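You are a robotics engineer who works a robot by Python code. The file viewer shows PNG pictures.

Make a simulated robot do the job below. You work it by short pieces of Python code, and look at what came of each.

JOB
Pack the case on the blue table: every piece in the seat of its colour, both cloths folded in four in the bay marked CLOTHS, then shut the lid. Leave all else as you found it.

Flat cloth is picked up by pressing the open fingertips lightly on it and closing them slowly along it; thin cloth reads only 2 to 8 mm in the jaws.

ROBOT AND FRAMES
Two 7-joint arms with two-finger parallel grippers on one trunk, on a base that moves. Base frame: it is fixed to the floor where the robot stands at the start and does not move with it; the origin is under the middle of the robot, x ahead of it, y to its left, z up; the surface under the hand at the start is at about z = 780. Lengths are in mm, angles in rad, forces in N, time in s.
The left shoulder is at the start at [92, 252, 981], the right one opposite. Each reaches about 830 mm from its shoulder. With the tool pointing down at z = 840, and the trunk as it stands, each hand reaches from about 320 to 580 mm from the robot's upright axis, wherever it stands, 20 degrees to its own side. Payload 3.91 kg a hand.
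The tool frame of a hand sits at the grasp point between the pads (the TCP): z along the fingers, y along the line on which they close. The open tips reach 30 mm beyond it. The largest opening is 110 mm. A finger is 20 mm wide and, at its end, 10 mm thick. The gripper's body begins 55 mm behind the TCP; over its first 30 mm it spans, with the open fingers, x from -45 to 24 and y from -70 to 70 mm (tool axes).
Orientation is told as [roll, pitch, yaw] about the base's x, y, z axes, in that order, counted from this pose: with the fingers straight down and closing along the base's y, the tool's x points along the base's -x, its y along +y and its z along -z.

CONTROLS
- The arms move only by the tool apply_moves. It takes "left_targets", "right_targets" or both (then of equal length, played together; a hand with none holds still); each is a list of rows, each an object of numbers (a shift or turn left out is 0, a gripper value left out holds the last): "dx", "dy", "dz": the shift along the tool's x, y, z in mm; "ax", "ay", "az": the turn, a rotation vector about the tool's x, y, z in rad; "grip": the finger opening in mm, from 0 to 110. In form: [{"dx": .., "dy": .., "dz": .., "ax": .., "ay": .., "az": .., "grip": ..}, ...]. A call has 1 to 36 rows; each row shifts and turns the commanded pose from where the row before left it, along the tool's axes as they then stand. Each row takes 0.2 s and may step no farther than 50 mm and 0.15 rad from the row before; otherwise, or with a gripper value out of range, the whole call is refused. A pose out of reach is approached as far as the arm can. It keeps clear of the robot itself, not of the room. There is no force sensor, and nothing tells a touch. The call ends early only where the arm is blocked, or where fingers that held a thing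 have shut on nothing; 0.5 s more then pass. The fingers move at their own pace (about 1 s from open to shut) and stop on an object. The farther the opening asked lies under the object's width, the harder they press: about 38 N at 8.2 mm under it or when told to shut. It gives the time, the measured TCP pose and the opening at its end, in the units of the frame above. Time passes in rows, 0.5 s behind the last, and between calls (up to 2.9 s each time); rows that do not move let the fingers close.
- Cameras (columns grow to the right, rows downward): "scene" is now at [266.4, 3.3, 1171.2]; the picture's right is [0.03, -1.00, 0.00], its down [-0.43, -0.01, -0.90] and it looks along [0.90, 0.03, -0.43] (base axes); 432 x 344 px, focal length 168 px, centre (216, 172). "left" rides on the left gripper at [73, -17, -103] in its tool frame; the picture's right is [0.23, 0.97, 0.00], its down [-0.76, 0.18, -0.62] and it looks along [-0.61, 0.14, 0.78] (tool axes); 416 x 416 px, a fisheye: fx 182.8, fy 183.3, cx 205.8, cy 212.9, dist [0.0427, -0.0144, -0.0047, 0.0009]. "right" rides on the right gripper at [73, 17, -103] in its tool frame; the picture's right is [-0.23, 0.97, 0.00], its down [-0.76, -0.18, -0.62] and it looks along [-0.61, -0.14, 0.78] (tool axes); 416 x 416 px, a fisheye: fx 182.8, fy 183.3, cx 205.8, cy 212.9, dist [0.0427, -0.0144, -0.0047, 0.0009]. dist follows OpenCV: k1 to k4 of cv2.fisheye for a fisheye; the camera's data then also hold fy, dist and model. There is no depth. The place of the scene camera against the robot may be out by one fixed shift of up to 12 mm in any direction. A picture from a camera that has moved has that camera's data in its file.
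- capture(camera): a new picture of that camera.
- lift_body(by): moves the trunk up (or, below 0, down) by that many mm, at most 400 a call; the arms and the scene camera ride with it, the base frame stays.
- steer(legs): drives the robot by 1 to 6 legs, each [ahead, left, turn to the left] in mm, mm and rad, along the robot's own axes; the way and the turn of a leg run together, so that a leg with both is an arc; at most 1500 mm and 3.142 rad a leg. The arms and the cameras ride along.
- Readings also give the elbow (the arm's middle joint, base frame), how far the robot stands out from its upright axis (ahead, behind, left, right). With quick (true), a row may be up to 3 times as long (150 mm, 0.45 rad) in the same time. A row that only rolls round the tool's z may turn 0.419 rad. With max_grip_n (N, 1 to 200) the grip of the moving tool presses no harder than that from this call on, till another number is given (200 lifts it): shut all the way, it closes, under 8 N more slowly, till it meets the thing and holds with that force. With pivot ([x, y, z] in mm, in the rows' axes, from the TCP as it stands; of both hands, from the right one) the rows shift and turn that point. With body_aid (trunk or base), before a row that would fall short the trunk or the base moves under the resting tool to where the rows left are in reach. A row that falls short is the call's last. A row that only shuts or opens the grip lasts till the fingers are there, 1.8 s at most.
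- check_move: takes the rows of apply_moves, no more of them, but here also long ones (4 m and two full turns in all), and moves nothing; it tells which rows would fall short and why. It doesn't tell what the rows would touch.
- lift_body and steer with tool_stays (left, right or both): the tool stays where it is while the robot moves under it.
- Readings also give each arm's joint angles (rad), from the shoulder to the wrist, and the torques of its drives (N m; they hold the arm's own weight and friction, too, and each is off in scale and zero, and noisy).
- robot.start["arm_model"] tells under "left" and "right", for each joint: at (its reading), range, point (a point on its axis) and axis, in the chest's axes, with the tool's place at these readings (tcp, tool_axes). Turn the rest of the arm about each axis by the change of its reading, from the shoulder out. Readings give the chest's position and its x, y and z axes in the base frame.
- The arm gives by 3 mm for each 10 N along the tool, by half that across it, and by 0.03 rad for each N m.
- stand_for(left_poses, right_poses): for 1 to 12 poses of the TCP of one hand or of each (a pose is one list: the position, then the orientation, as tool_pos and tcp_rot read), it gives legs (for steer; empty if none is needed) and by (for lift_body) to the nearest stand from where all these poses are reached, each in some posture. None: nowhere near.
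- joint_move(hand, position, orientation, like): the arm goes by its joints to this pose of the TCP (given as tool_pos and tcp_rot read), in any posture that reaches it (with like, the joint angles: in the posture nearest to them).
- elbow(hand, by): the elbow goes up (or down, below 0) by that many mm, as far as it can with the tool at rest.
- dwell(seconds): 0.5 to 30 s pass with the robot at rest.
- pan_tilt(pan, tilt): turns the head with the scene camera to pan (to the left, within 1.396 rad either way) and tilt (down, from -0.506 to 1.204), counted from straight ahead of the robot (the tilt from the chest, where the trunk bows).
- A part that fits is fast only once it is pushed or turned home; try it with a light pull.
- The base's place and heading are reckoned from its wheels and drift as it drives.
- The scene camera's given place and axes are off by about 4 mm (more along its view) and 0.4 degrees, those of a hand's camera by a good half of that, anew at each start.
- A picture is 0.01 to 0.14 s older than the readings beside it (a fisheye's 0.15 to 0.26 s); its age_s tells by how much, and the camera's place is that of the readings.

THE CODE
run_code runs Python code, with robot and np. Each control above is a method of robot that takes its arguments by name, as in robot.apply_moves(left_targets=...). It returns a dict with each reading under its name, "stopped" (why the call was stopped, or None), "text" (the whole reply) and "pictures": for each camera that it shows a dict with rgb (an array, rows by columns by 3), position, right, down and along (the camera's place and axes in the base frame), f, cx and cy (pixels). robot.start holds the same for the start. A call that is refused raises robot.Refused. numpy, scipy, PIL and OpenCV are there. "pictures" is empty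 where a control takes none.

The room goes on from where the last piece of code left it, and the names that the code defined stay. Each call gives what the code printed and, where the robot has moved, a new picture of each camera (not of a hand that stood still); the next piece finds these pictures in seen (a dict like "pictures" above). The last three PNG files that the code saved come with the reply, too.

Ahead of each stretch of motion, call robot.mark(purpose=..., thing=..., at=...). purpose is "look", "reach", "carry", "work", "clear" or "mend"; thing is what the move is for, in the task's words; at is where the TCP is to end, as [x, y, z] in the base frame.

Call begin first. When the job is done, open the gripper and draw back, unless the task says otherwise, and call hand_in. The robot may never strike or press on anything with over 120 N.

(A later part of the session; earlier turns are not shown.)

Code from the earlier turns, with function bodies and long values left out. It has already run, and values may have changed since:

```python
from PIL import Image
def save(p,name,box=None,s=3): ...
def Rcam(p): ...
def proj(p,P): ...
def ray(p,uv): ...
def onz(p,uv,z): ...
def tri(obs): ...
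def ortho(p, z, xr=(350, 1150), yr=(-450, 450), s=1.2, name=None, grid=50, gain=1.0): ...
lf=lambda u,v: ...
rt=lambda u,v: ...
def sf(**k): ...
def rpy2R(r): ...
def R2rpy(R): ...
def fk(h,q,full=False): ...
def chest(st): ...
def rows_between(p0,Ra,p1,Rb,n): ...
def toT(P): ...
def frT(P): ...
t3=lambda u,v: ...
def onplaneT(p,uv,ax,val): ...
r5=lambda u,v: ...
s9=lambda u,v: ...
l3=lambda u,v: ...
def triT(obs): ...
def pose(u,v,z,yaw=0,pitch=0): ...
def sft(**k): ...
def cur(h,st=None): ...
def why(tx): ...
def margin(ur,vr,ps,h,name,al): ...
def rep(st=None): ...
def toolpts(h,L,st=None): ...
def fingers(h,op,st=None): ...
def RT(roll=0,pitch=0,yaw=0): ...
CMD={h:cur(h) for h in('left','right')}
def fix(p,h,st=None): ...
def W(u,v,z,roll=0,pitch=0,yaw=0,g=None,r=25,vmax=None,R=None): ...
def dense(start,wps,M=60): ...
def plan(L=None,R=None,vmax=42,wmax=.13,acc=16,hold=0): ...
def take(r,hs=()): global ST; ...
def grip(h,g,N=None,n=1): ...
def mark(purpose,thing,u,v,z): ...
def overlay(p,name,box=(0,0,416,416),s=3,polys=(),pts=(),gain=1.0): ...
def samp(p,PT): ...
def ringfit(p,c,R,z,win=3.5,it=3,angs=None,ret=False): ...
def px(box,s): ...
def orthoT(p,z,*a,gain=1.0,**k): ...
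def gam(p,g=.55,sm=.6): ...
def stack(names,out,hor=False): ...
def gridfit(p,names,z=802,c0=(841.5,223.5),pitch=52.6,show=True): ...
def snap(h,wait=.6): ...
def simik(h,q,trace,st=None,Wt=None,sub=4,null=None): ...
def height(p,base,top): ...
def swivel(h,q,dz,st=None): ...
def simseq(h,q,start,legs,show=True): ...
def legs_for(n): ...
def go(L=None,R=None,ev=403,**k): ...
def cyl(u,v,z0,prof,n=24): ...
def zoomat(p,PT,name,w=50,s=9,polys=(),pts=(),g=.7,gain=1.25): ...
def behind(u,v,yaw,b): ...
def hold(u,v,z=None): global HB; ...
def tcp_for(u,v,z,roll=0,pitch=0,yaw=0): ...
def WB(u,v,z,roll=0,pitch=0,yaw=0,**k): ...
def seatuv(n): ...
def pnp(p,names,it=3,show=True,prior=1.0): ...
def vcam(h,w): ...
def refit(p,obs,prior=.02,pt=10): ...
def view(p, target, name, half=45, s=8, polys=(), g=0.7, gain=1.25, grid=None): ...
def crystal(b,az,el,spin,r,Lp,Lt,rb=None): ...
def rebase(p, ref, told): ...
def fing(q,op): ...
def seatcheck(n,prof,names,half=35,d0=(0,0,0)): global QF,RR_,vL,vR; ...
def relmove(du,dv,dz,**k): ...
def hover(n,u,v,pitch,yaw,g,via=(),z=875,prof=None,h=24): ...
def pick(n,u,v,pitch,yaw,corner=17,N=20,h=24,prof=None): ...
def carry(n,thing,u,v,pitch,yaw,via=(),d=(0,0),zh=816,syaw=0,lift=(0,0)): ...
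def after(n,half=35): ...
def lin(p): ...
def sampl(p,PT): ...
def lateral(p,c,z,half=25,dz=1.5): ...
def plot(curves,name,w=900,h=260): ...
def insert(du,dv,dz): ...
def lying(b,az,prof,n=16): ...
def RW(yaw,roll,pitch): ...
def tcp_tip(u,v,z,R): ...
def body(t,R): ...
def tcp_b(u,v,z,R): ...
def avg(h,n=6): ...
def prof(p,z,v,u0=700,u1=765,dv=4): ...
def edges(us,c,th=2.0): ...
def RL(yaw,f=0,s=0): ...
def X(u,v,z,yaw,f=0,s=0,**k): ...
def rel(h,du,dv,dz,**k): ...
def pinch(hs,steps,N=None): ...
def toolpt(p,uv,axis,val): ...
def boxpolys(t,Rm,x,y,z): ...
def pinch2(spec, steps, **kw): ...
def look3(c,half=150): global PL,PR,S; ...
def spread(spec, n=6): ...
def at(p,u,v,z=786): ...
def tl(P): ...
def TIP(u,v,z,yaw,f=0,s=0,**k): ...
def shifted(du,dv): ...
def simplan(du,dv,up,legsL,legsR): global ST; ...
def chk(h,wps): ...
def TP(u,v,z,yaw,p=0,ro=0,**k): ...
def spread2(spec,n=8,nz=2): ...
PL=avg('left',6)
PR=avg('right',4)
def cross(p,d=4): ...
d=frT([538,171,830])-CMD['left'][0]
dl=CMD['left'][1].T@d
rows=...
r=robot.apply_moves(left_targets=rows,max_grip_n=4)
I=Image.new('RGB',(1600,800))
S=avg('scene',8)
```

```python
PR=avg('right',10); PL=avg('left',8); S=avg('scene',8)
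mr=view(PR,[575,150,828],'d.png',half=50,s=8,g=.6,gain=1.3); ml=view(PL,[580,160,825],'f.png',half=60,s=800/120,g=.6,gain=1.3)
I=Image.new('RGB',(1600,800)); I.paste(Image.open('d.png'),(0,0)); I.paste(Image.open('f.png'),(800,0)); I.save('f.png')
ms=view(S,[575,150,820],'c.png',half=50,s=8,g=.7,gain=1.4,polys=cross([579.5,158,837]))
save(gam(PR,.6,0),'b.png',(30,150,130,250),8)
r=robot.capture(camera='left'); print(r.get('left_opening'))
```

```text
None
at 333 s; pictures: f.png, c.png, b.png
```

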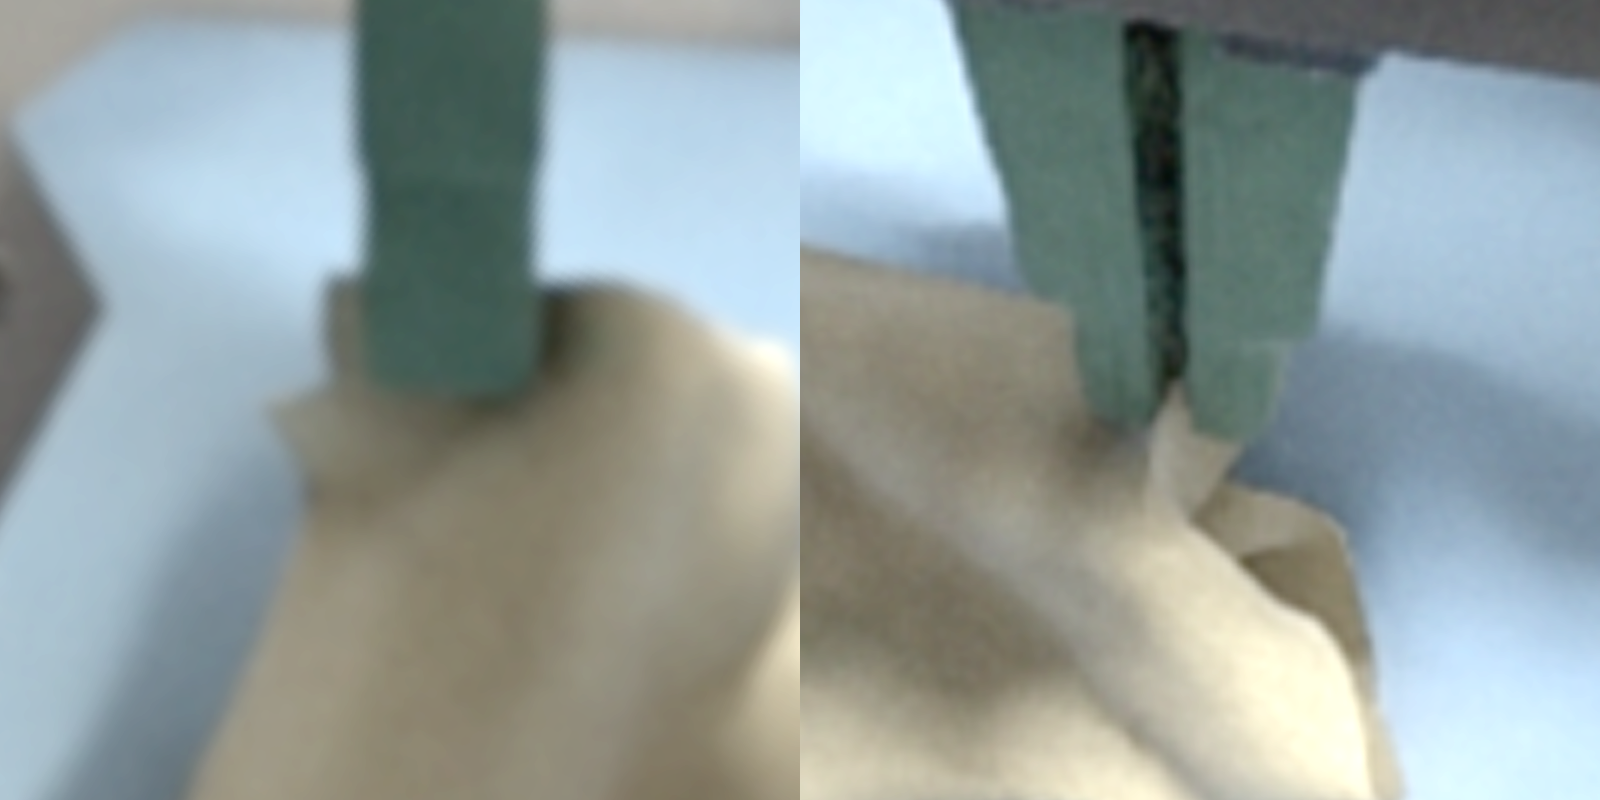

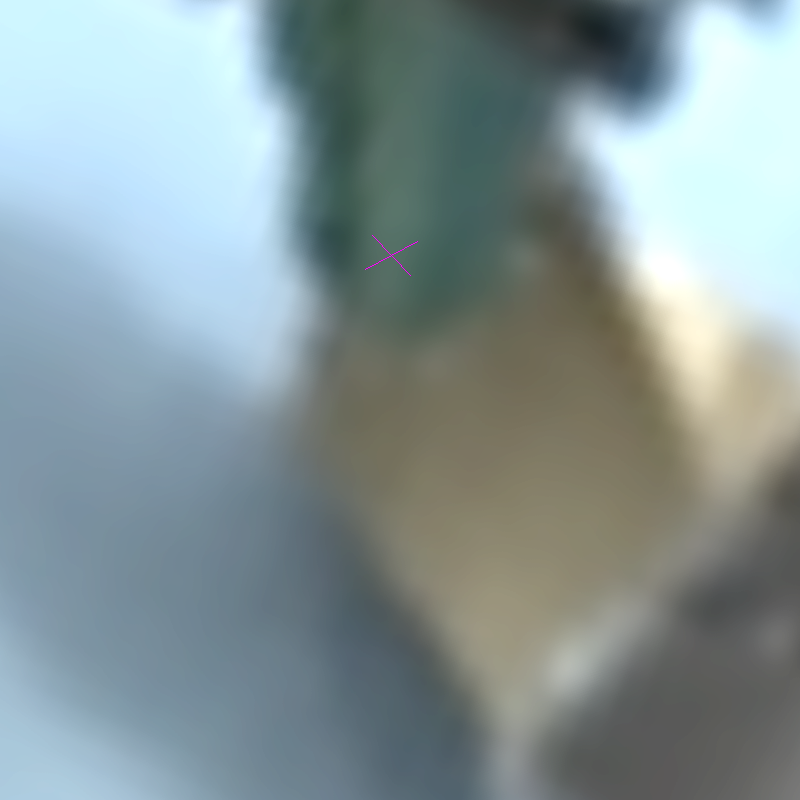

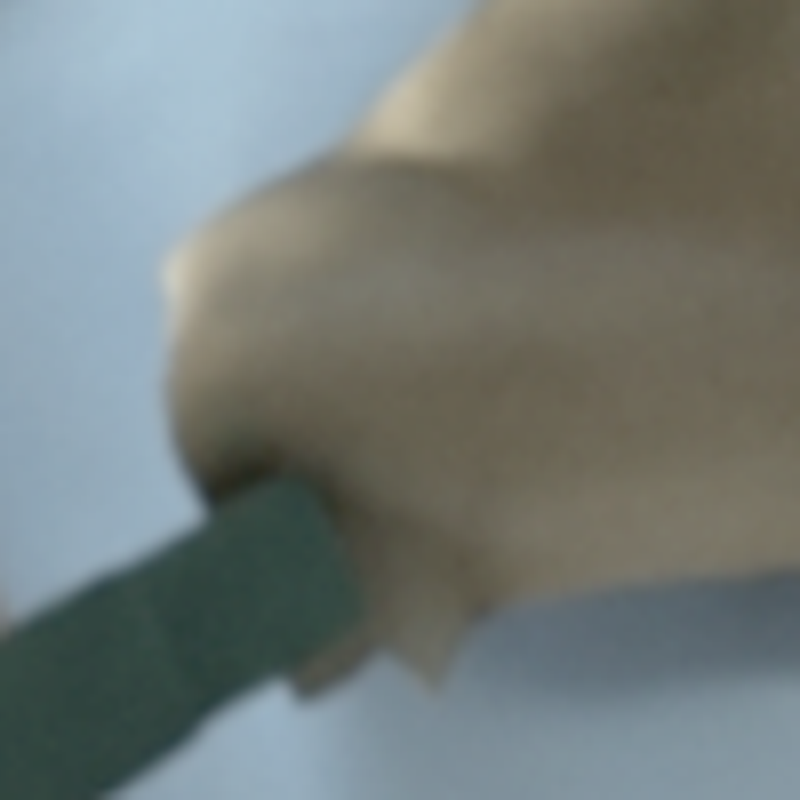

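```python
for (v,p,ro) in [(60,.05,-.45),(60,.05,-.35),(60,.15,-.35),(55,0,-.35)]:
    wp=[TP(579,21,793,-180,.28,-.21,r=6),TP(574,v-3,800,-178,p+.02,ro+.02,r=6),TP(572,v,781,-178,p,ro,vmax=40)]
    print(v,p,ro); chk('right',wp); go(R=wp,dry=True)
go(L=[X(533,203,838,-170)],dry=True)
```

```text
60 0.05 -0.45
every row is in reach
right elbow maxv -330.0 minz 981.0 end [ 516. -341.  981.] margin 0.15 j 2 [ 1.62 -0.22 -1.51  1.31 -2.04  1.16  1.48]
6 rows; every row is in reach
60 0.05 -0.35
every row is in reach
right elbow maxv -320.0 minz 992.0 end [ 514. -320.  992.] margin 0.11 j 2 [ 1.65 -0.29 -1.52  1.24 -2.02  1.24  1.47]
5 rows; every row is in reach
60 0.15 -0.35
every row is in reach
right elbow maxv -323.0 minz 994.0 end [ 516. -323.  994.] margin 0.12 j 2 [ 1.66 -0.28 -1.57  1.31 -2.12  1.23  1.59]
4 rows; every row is in reach
55 0 -0.35
every row is in reach
right elbow maxv -323.0 minz 991.0 end [ 515. -323.  991.] margin 0.12 j 2 [ 1.65 -0.28 -1.5   1.22 -1.96  1.26  1.42]
5 rows; every row is in reach
left elbow maxv 391.0 minz 1090.0 end [ 298.  391. 1097.] margin 0.31 j 4 [ 1.76  1.46 -1.55  2.21  1.37 -1.36 -2.2 ]
4 rows; every row is in reach
at 333 s; pictures: scene
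```

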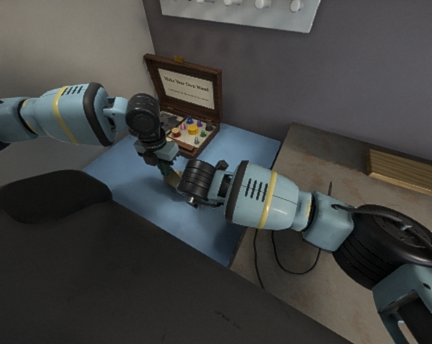

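```python
mark('mend','beige cloth',581,47,807)
go(R=[TP(579,21,794,-180,.27,-.21,r=6),TP(581,54,802,-178,.03,-.33,r=6),TP(581,57,778.5,-178,0,-.35,vmax=40)],hold=2,vmax=90)
m=look3([555,120,795],80)
orthoT(PL,783,(480,740),(-110,240),3,'d.png',gain=1.5,grid=20)
```

```text
right 9 rows; T [581.   46.  810.5] err [-0.4 -0.7  3.8] rpy [-0.358  0.001  3.178] open 1.9 elbow [ 514. -321.  992.] q [1.651, -0.283, -1.485, 1.183, -1.958, 1.25, 1.389]
at 335 s; pictures: scene, right, b.png, c.png, d.png
```

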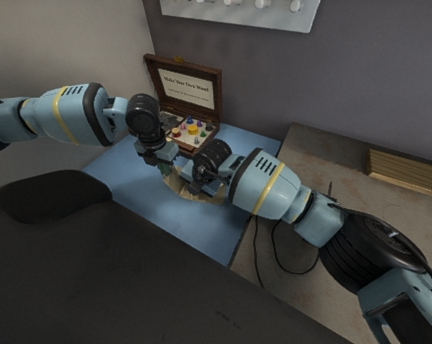

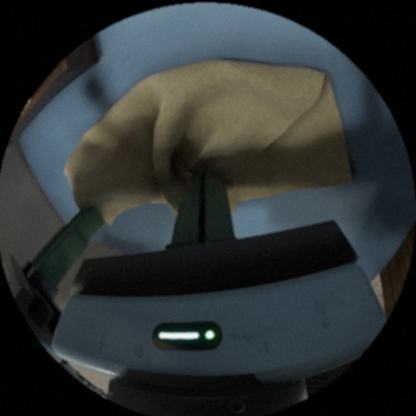

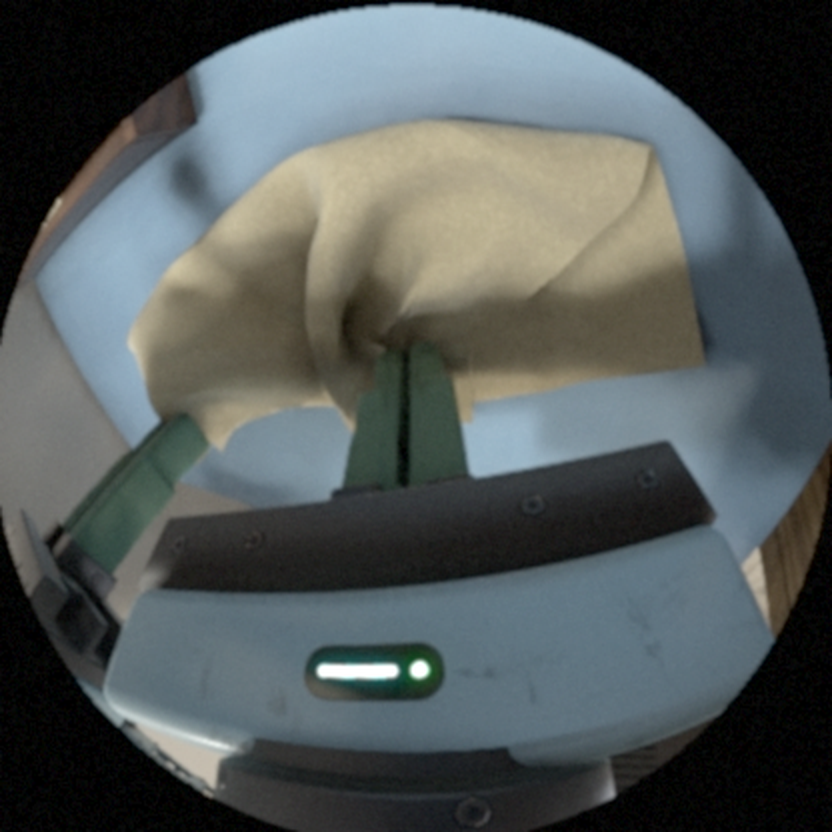

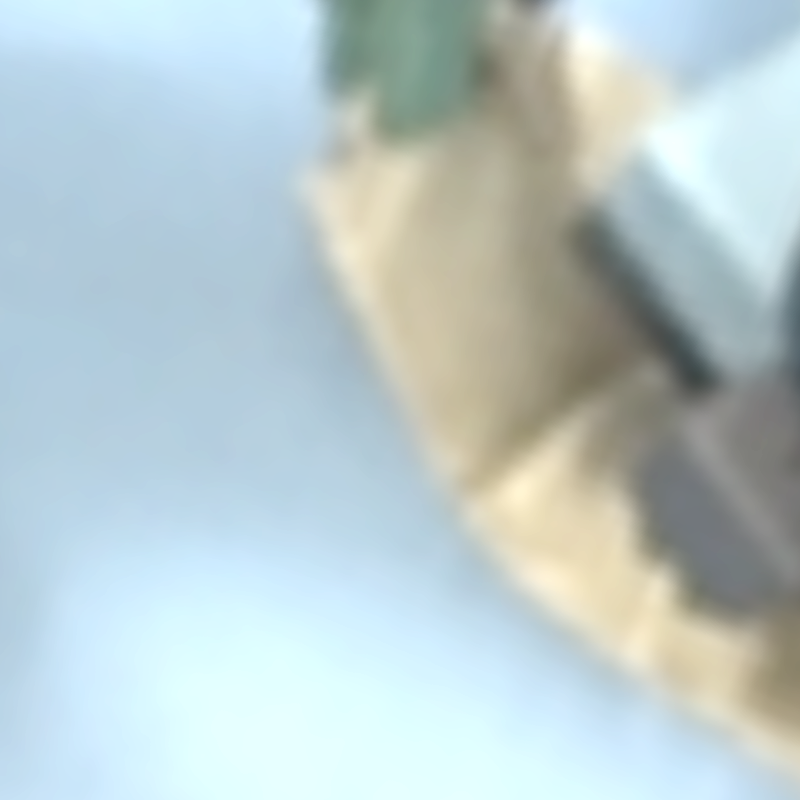

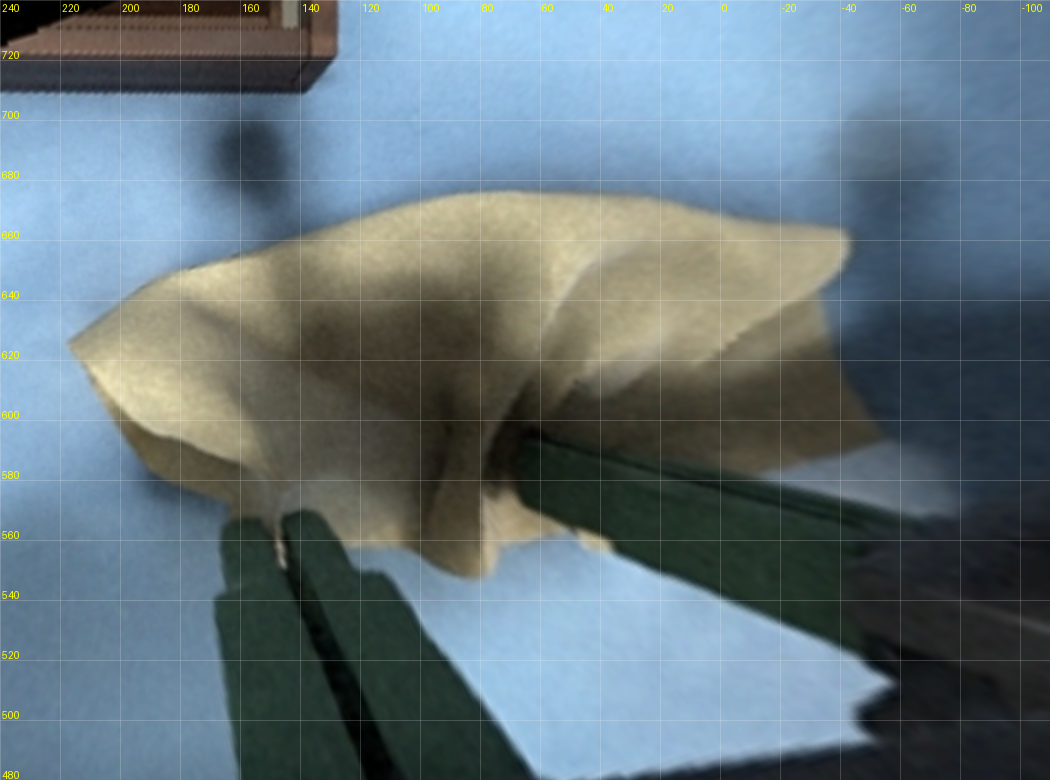

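```python
mark('mend','beige cloth',548,205,842)
go(L=[X(548,205,842,-171)],hold=2,vmax=60)
m=look3([555,140,795],80)
orthoT(PL,783,(480,740),(-90,260),3,'d.png',gain=1.5,grid=20)
```

```text
left 6 rows; T [545.4 203.6 840.6] err [-2.6 -1.4 -1.4] rpy [-0.004 -0.     3.3  ] open 2.2 elbow [ 307.  389. 1094.] q [1.754, 1.433, -1.522, 2.166, 1.384, -1.382, -2.225]
at 336 s; pictures: scene, left, b.png, c.png, d.png
```

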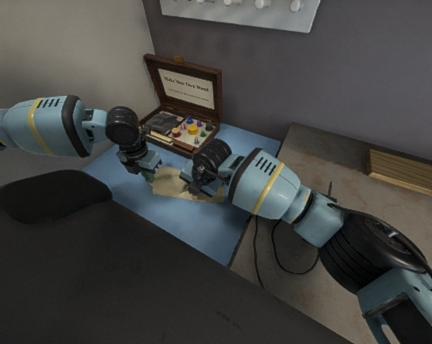

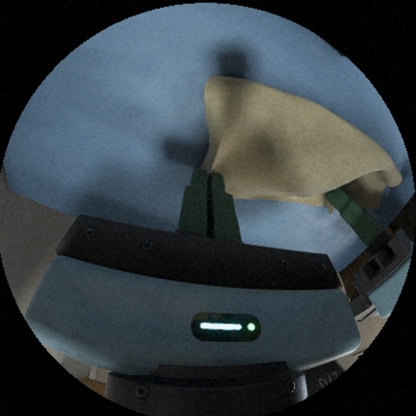

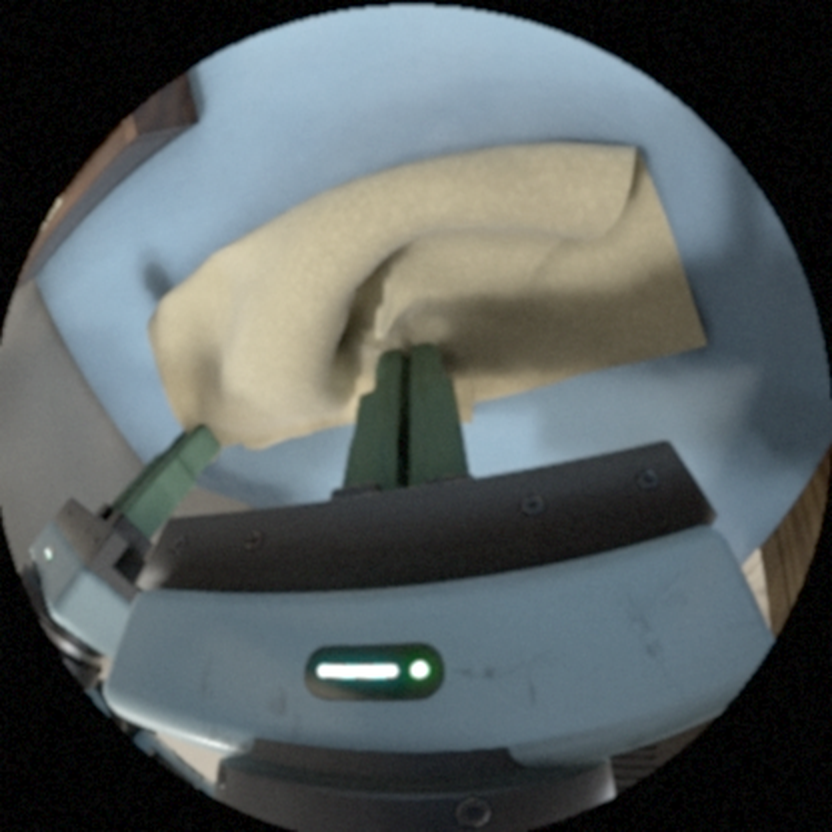

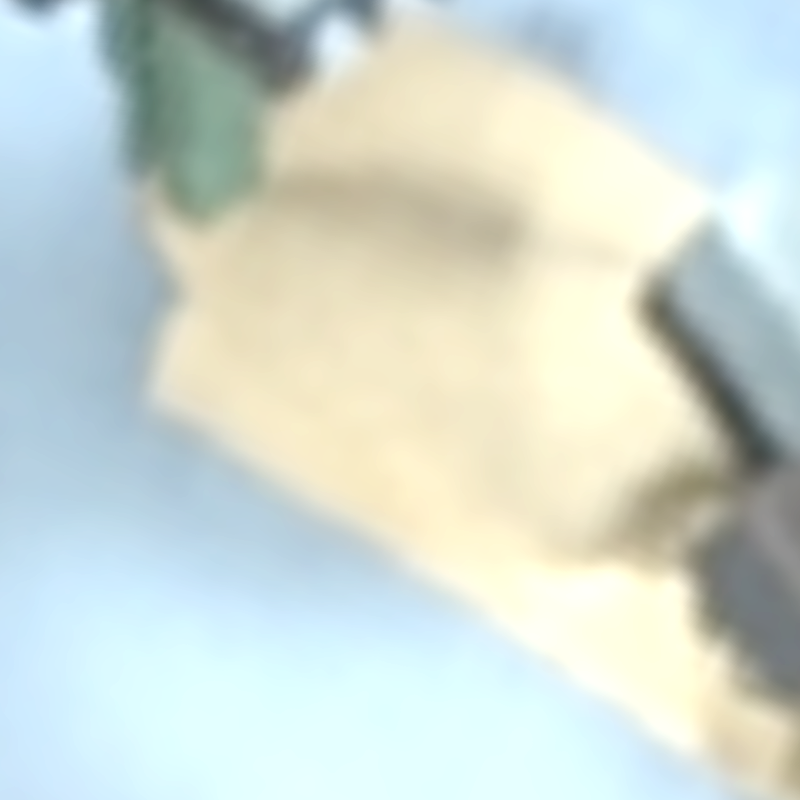

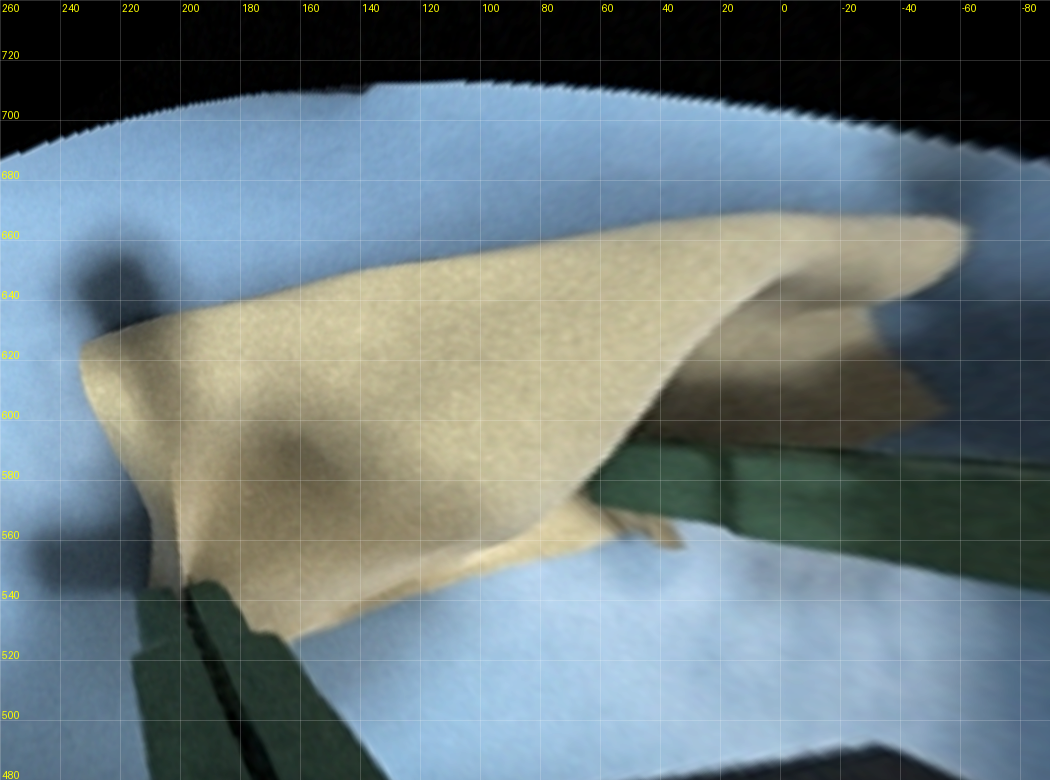

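```python
PR=avg('right',10); PL=avg('left',8); S=avg('scene',8)
mr=view(PR,[540,170,795],'d.png',half=50,s=8,g=.9,gain=1.2); ml=view(PL,[540,170,795],'f.png',half=50,s=8,g=.9,gain=1.2)
I=Image.new('RGB',(1600,800)); I.paste(Image.open('d.png'),(0,0)); I.paste(Image.open('f.png'),(800,0)); I.save('f.png')
ms=view(S,[565,70,790],'c.png',half=150,s=3.5,g=1.2,gain=1.3,polys=cross([527,170,782])+cross([600,-55,782]))
orthoT(PR,783,(480,740),(-90,260),3,'e.png',gain=1.3,grid=20)
```

```text
at 336 s; pictures: f.png, c.png, e.png
```

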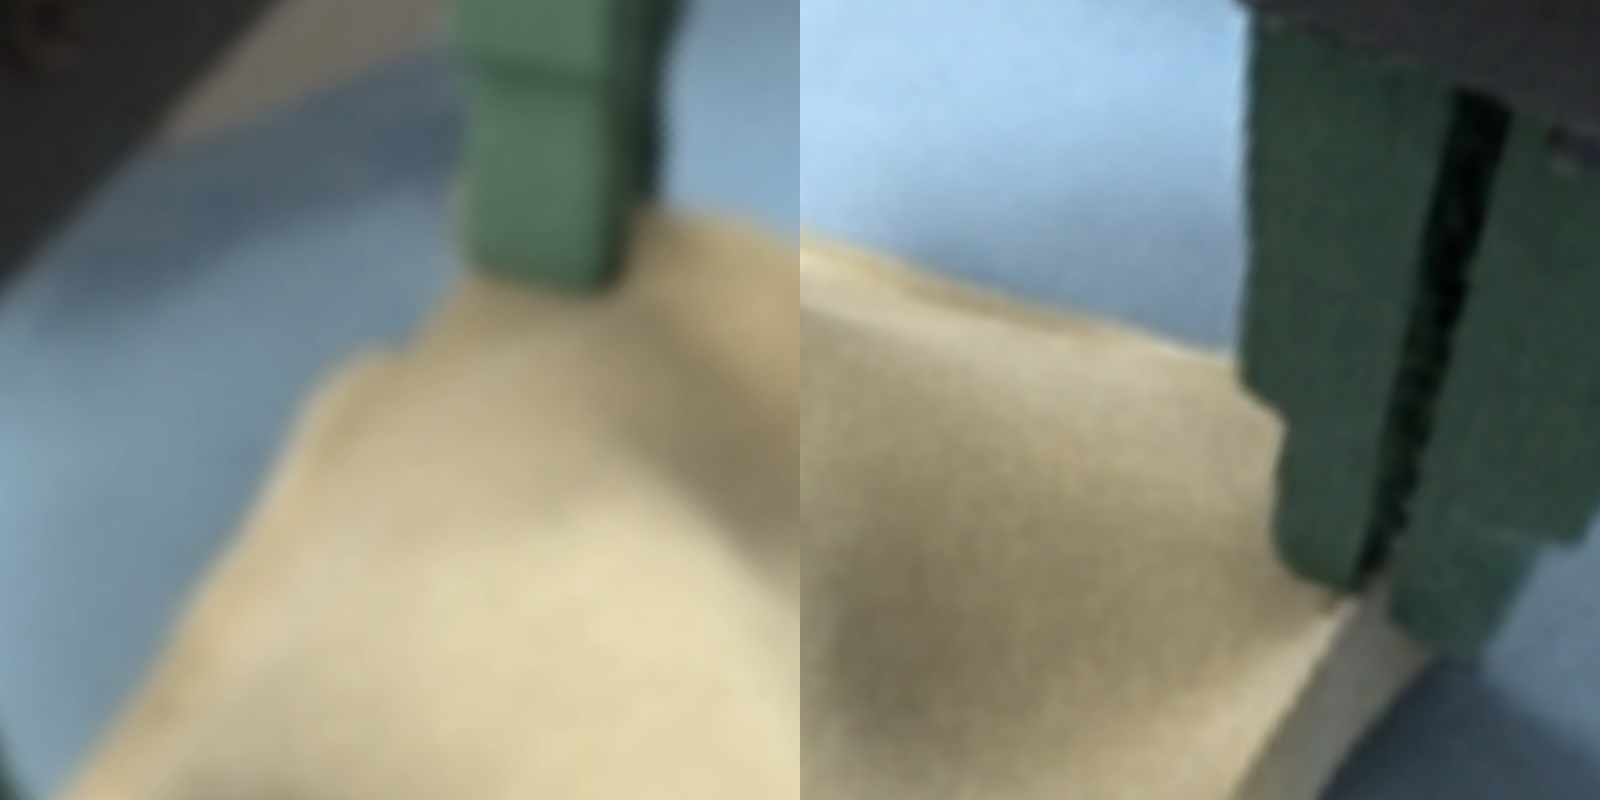

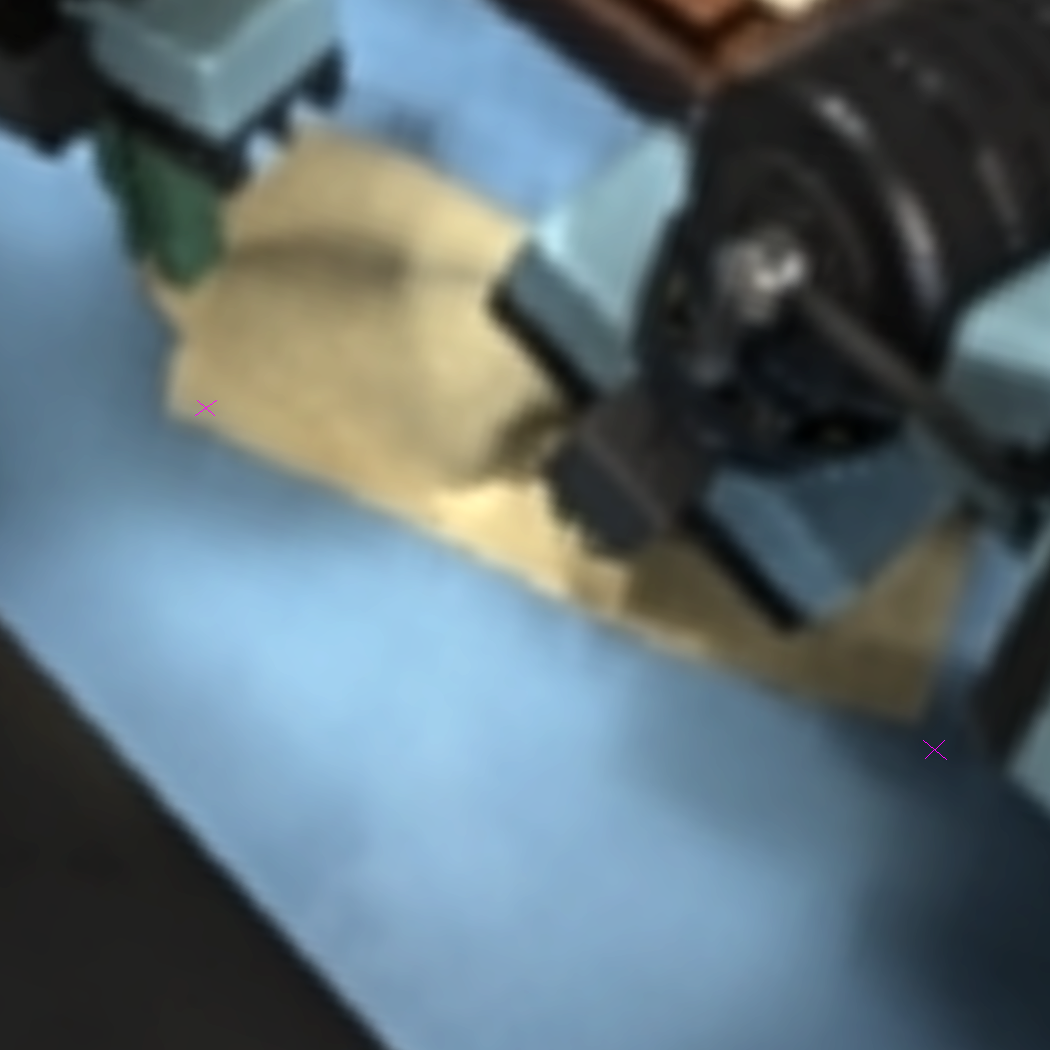

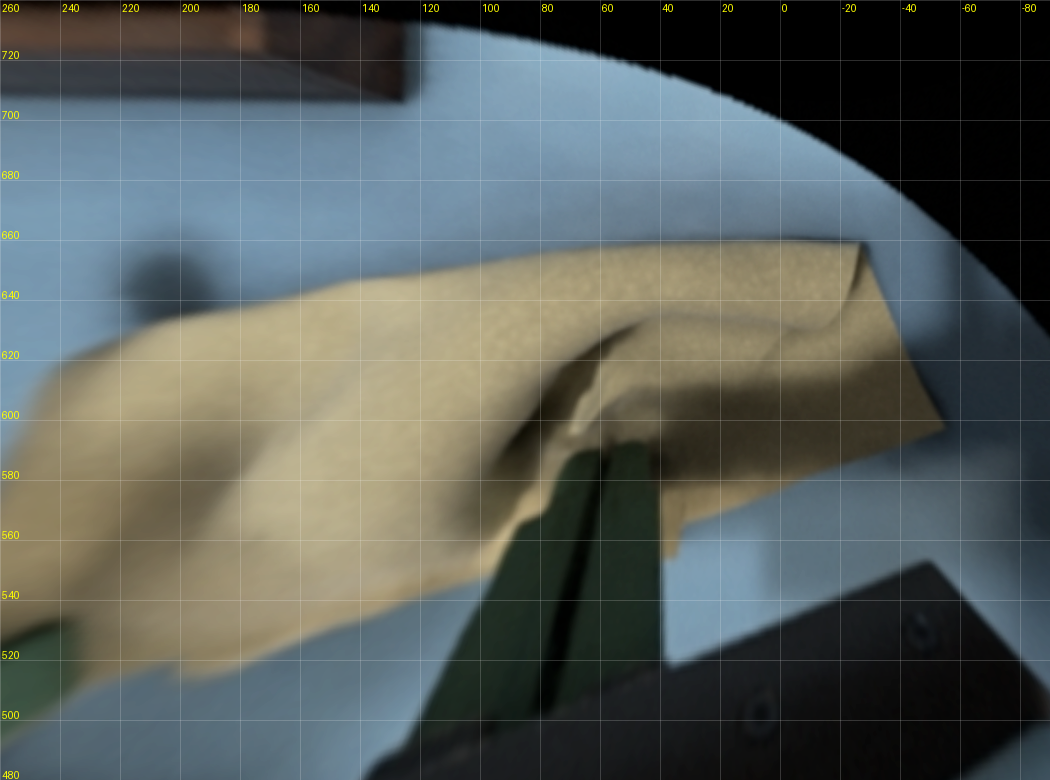

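```python
print(triT([(PR,mr(368,348)),(S,ms(166,412))]))
print(triT([(PR,proj(PR,frT([597,-55,783]))),(S,ms(920,722)),(PL,proj(PL,frT([603,-56,783])))]))
print(toT(onz(S,ms(166,412),783)),toT(onz(S,ms(920,722),783)),toT(S['position']))
```

```text
(array([520.4, 181.4, 787.1]), [[5.4, 0.1], [-0.8, -2.0]])
(array([601.3, -49.7, 788.3]), [[-3.5, -2.8], [0.6, -0.1], [-0.1, 1.7]])
[517.017 176.421 783.   ] [602.905 -46.919 783.   ] [ 357.726 -149.886 1271.1  ]
at 336 s; pictures: none, as the robot has not moved
```

```python
Lw=[TIP(558,199,824,-170,r=15),TIP(603,189,854,-168),TIP(657,182,876,-165)]
Rw=[TP(589,51,800,-177,.03,-.33,r=15),TP(648,39,850,-171,.18,-.25),TP(708,33,876,-165,.3,-.17)]
go(L=Lw,R=Rw,dry=True)
Rw2=[TP(676,20,873,-165,.3,-.12),TP(638,7,845,-165,.28,-.06),TP(609,-2,808,-165,.28,0),TP(600.5,-4.5,779,-165,.28,0)]
chk('right',Rw+Rw2)
```

```text
left elbow maxv 387.0 minz 1093.0 end [ 399.  352. 1094.] margin 0.37 j 4 [ 1.91  1.14 -1.43  1.82  1.51 -1.58 -2.2 ]
right elbow maxv -299.0 minz 999.0 end [ 528. -299. 1074.] margin 0.05 j 2 [ 1.92 -0.36 -1.45  0.91 -1.95  1.32  1.02]
6 rows; right hand would fall short: row 4, 5, 6 (row 4: the arm would meet the robot's body; short by 35.0 mm and 0.087 rad; no clear posture reaches the last pose from here; it does with the base 100.0 mm ahead and 0.0 to the left; it does with the tool turned by [0.244, -0.017, 0.07] rad about the base axes; with body_aid the robot looks for a place from which the rows are in reach)
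right hand would fall short: row 4, 5 (row 4: the arm would meet the robot's body; short by 33.0 mm and 0.087 rad; another posture of the arm reaches the last pose; with body_aid the robot looks for a place from which the rows are in reach)
at 336 s; pictures: scene
```

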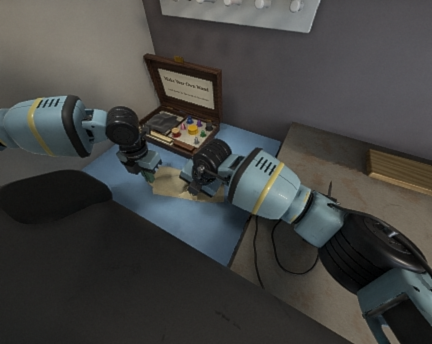

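```python
for (p,ro) in [(.3,-.3),(.2,-.38),(.3,-.4),(.45,-.3)]:
    Rw=[TP(589,51,800,-177,.03,-.35,r=15),TP(648,39,850,-171,p*.6,min(ro,-.33)),TP(708,33,876,-165,p,ro)]
    Rw2=[TP(676,20,873,-165,p,ro*.8),TP(638,7,845,-165,.3,ro*.45),TP(609,-2,808,-165,.28,-.03),TP(600.5,-4.5,779,-165,.28,0)]
    print(p,ro); chk('right',Rw); chk('right',Rw+Rw2)
```

```text
0.3 -0.3
every row is in reach
every row is in reach
0.2 -0.38
every row is in reach
every row is in reach
0.3 -0.4
every row is in reach
every row is in reach
0.45 -0.3
every row is in reach
every row is in reach
at 336 s; pictures: scene
```

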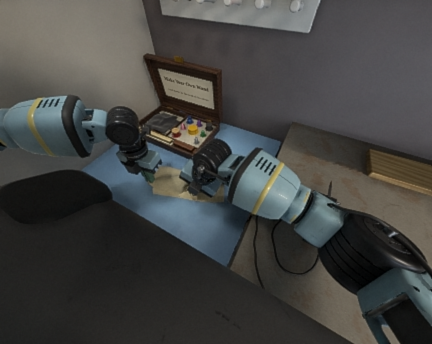

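```python
p,ro=.3,-.33
Rw=[TP(589,51,800,-177,.03,-.35,r=15),TP(648,39,850,-171,.18,-.33),TP(708,33,876,-165,p,ro)]
mark('mend','beige cloth',657,182,906)
go(L=Lw,R=Rw,hold=2,vmax=110,kw=dict(max_grip_n=200))
PR=avg('right',4); PL=avg('left',4); S=avg('scene',6)
save(gam(PL,.7,0),'a.png',(0,0,416,416),2); save(gam(PR,.7,0),'b.png',(0,0,416,416),2)
ms=view(S,[600,70,800],'c.png',half=170,s=3,g=1.,gain=1.3,polys=cross([520,180,782])+cross([600,-52,782]))
```

```text
left 10 rows; T [654.8 181.7 904.5] err [-2.2 -0.3 -1.5] rpy [0.002 0.007 3.406] open 1.9 elbow [ 398.  353. 1094.] q [1.913, 1.148, -1.438, 1.833, 1.501, -1.573, -2.189]
right 10 rows; T [701.6  20.7 903.8] err [-0.3 -1.   0.7] rpy [-0.344  0.283  3.302] open 1.9 elbow [ 538. -332. 1056.] q [1.862, -0.25, -1.393, 1.042, -1.944, 1.229, 1.052]
at 338 s; pictures: scene, right, left, a.png, b.png, c.png
```

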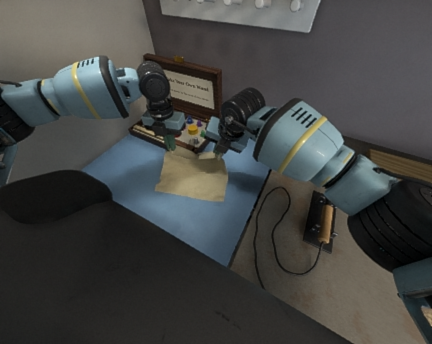

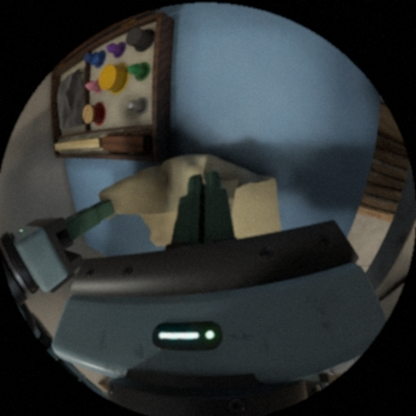

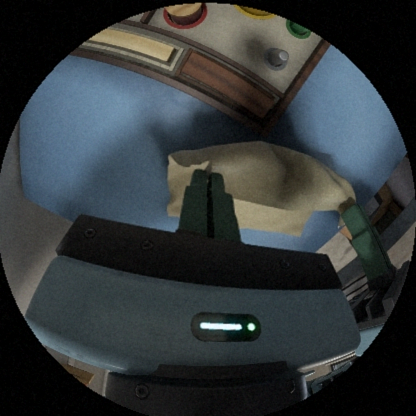

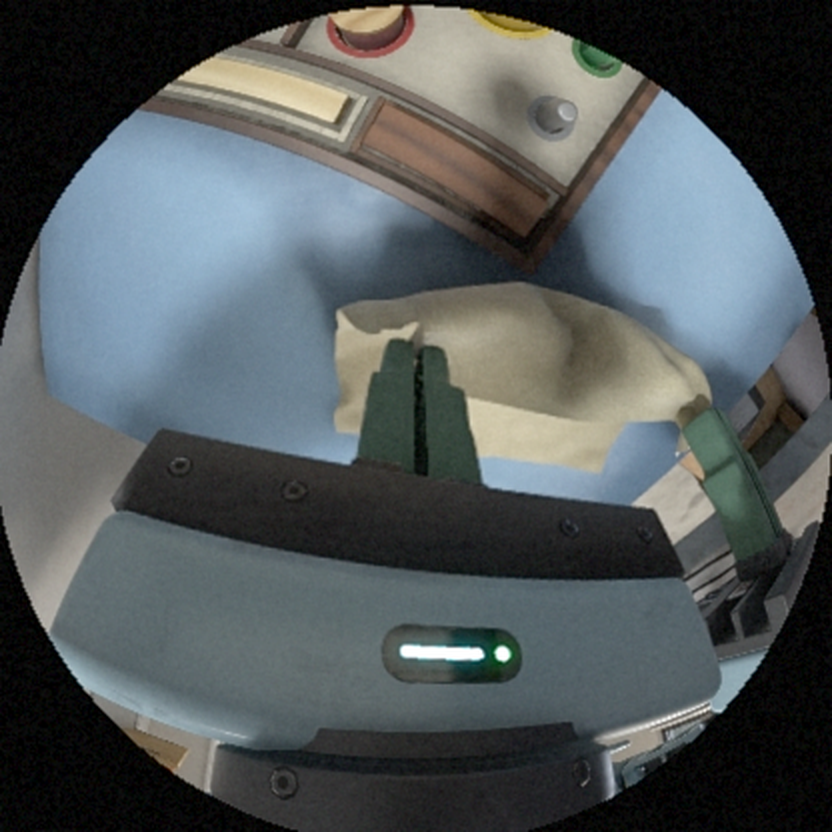

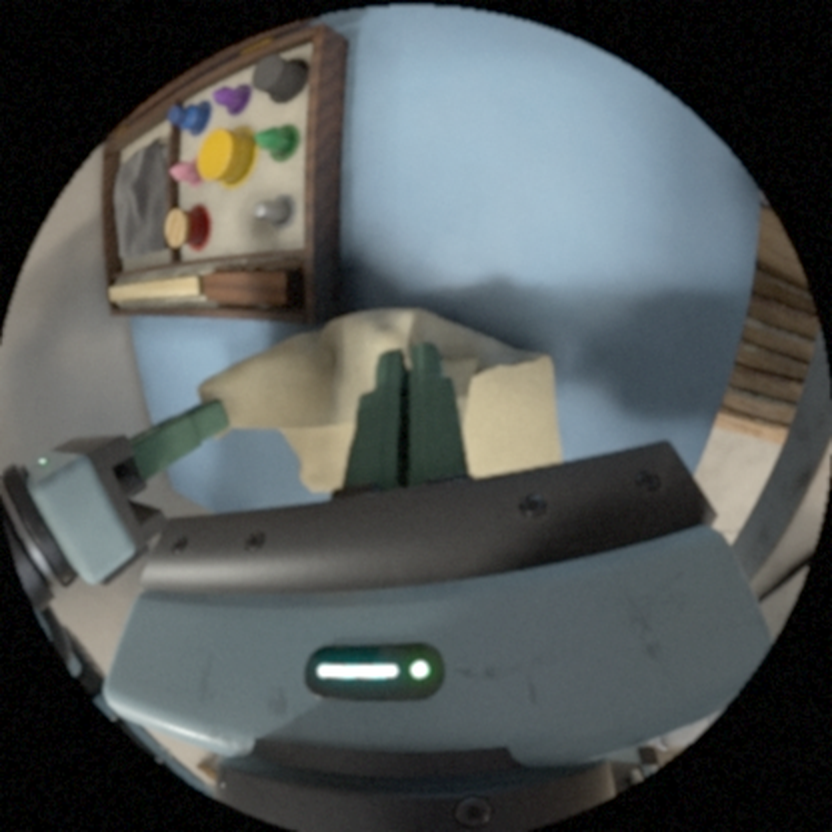

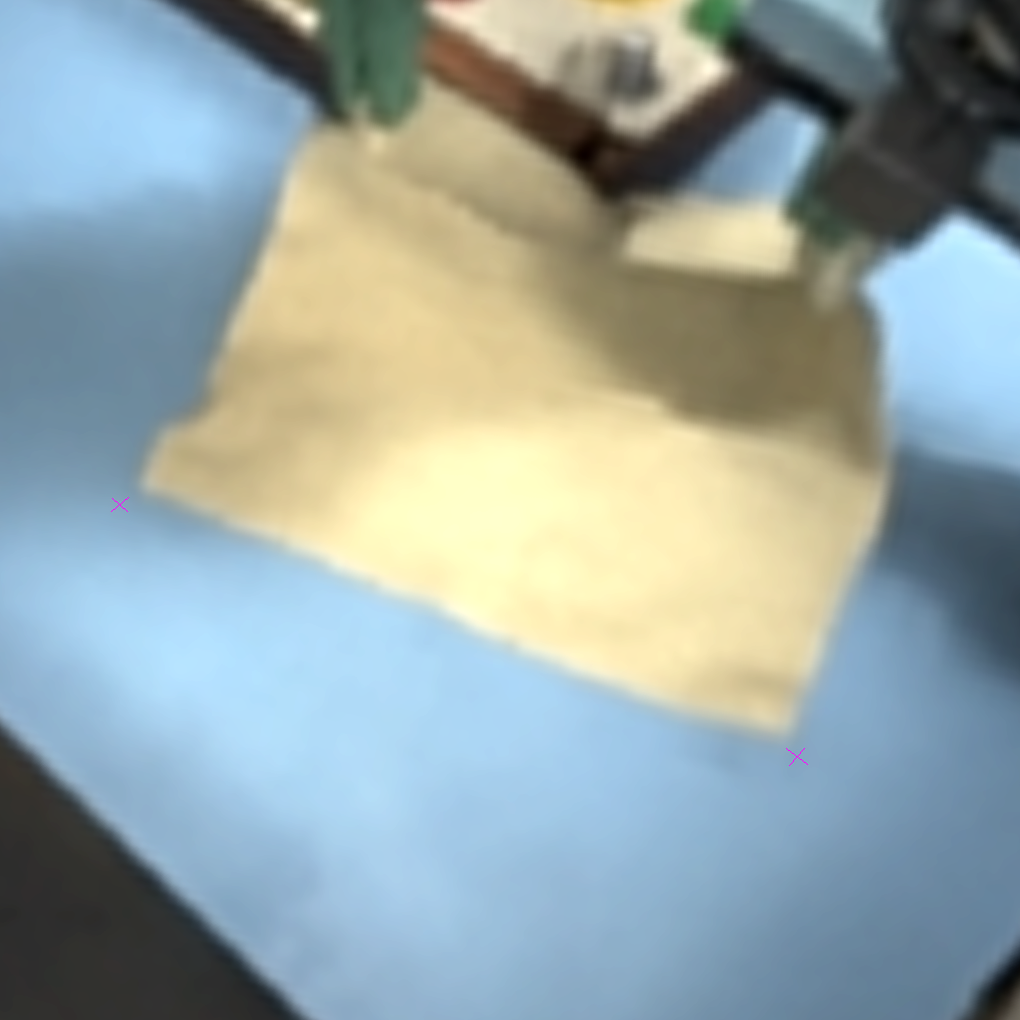

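```python
orthoT(PL,783,(480,740),(-110,240),3,'d.png',gain=1.3,grid=20)
print('LB',triT([(PL,(336/2,431/2)),(S,ms(140,487))]),'RB',triT([(PL,(601/2,471/2)),(S,ms(790,738))]))
print(toT(onz(S,ms(140,487),783)),toT(onz(S,ms(790,738),783)),toT(onz(PL,(336/2,431/2),783)),toT(onz(PL,(601/2,471/2),783)))
save(gam(PL,.8,0),'a.png',(150,120,380,260),6); save(gam(PR,.8,0),'b.png',(80,130,300,270),6)
```

```text
LB (array([529.8, 182.7, 780.2]), [[0.5, -0.2], [-0.3, -0.0]]) RB (array([602.7, -48. , 786.2]), [[-0.6, 0.1], [0.3, -0.2]])
[529.263 179.937 783.   ] [603.253 -46.669 783.   ] [531.485 183.721 783.   ] [601.798 -52.947 783.   ]
at 338 s; pictures: d.png, a.png, b.png
```

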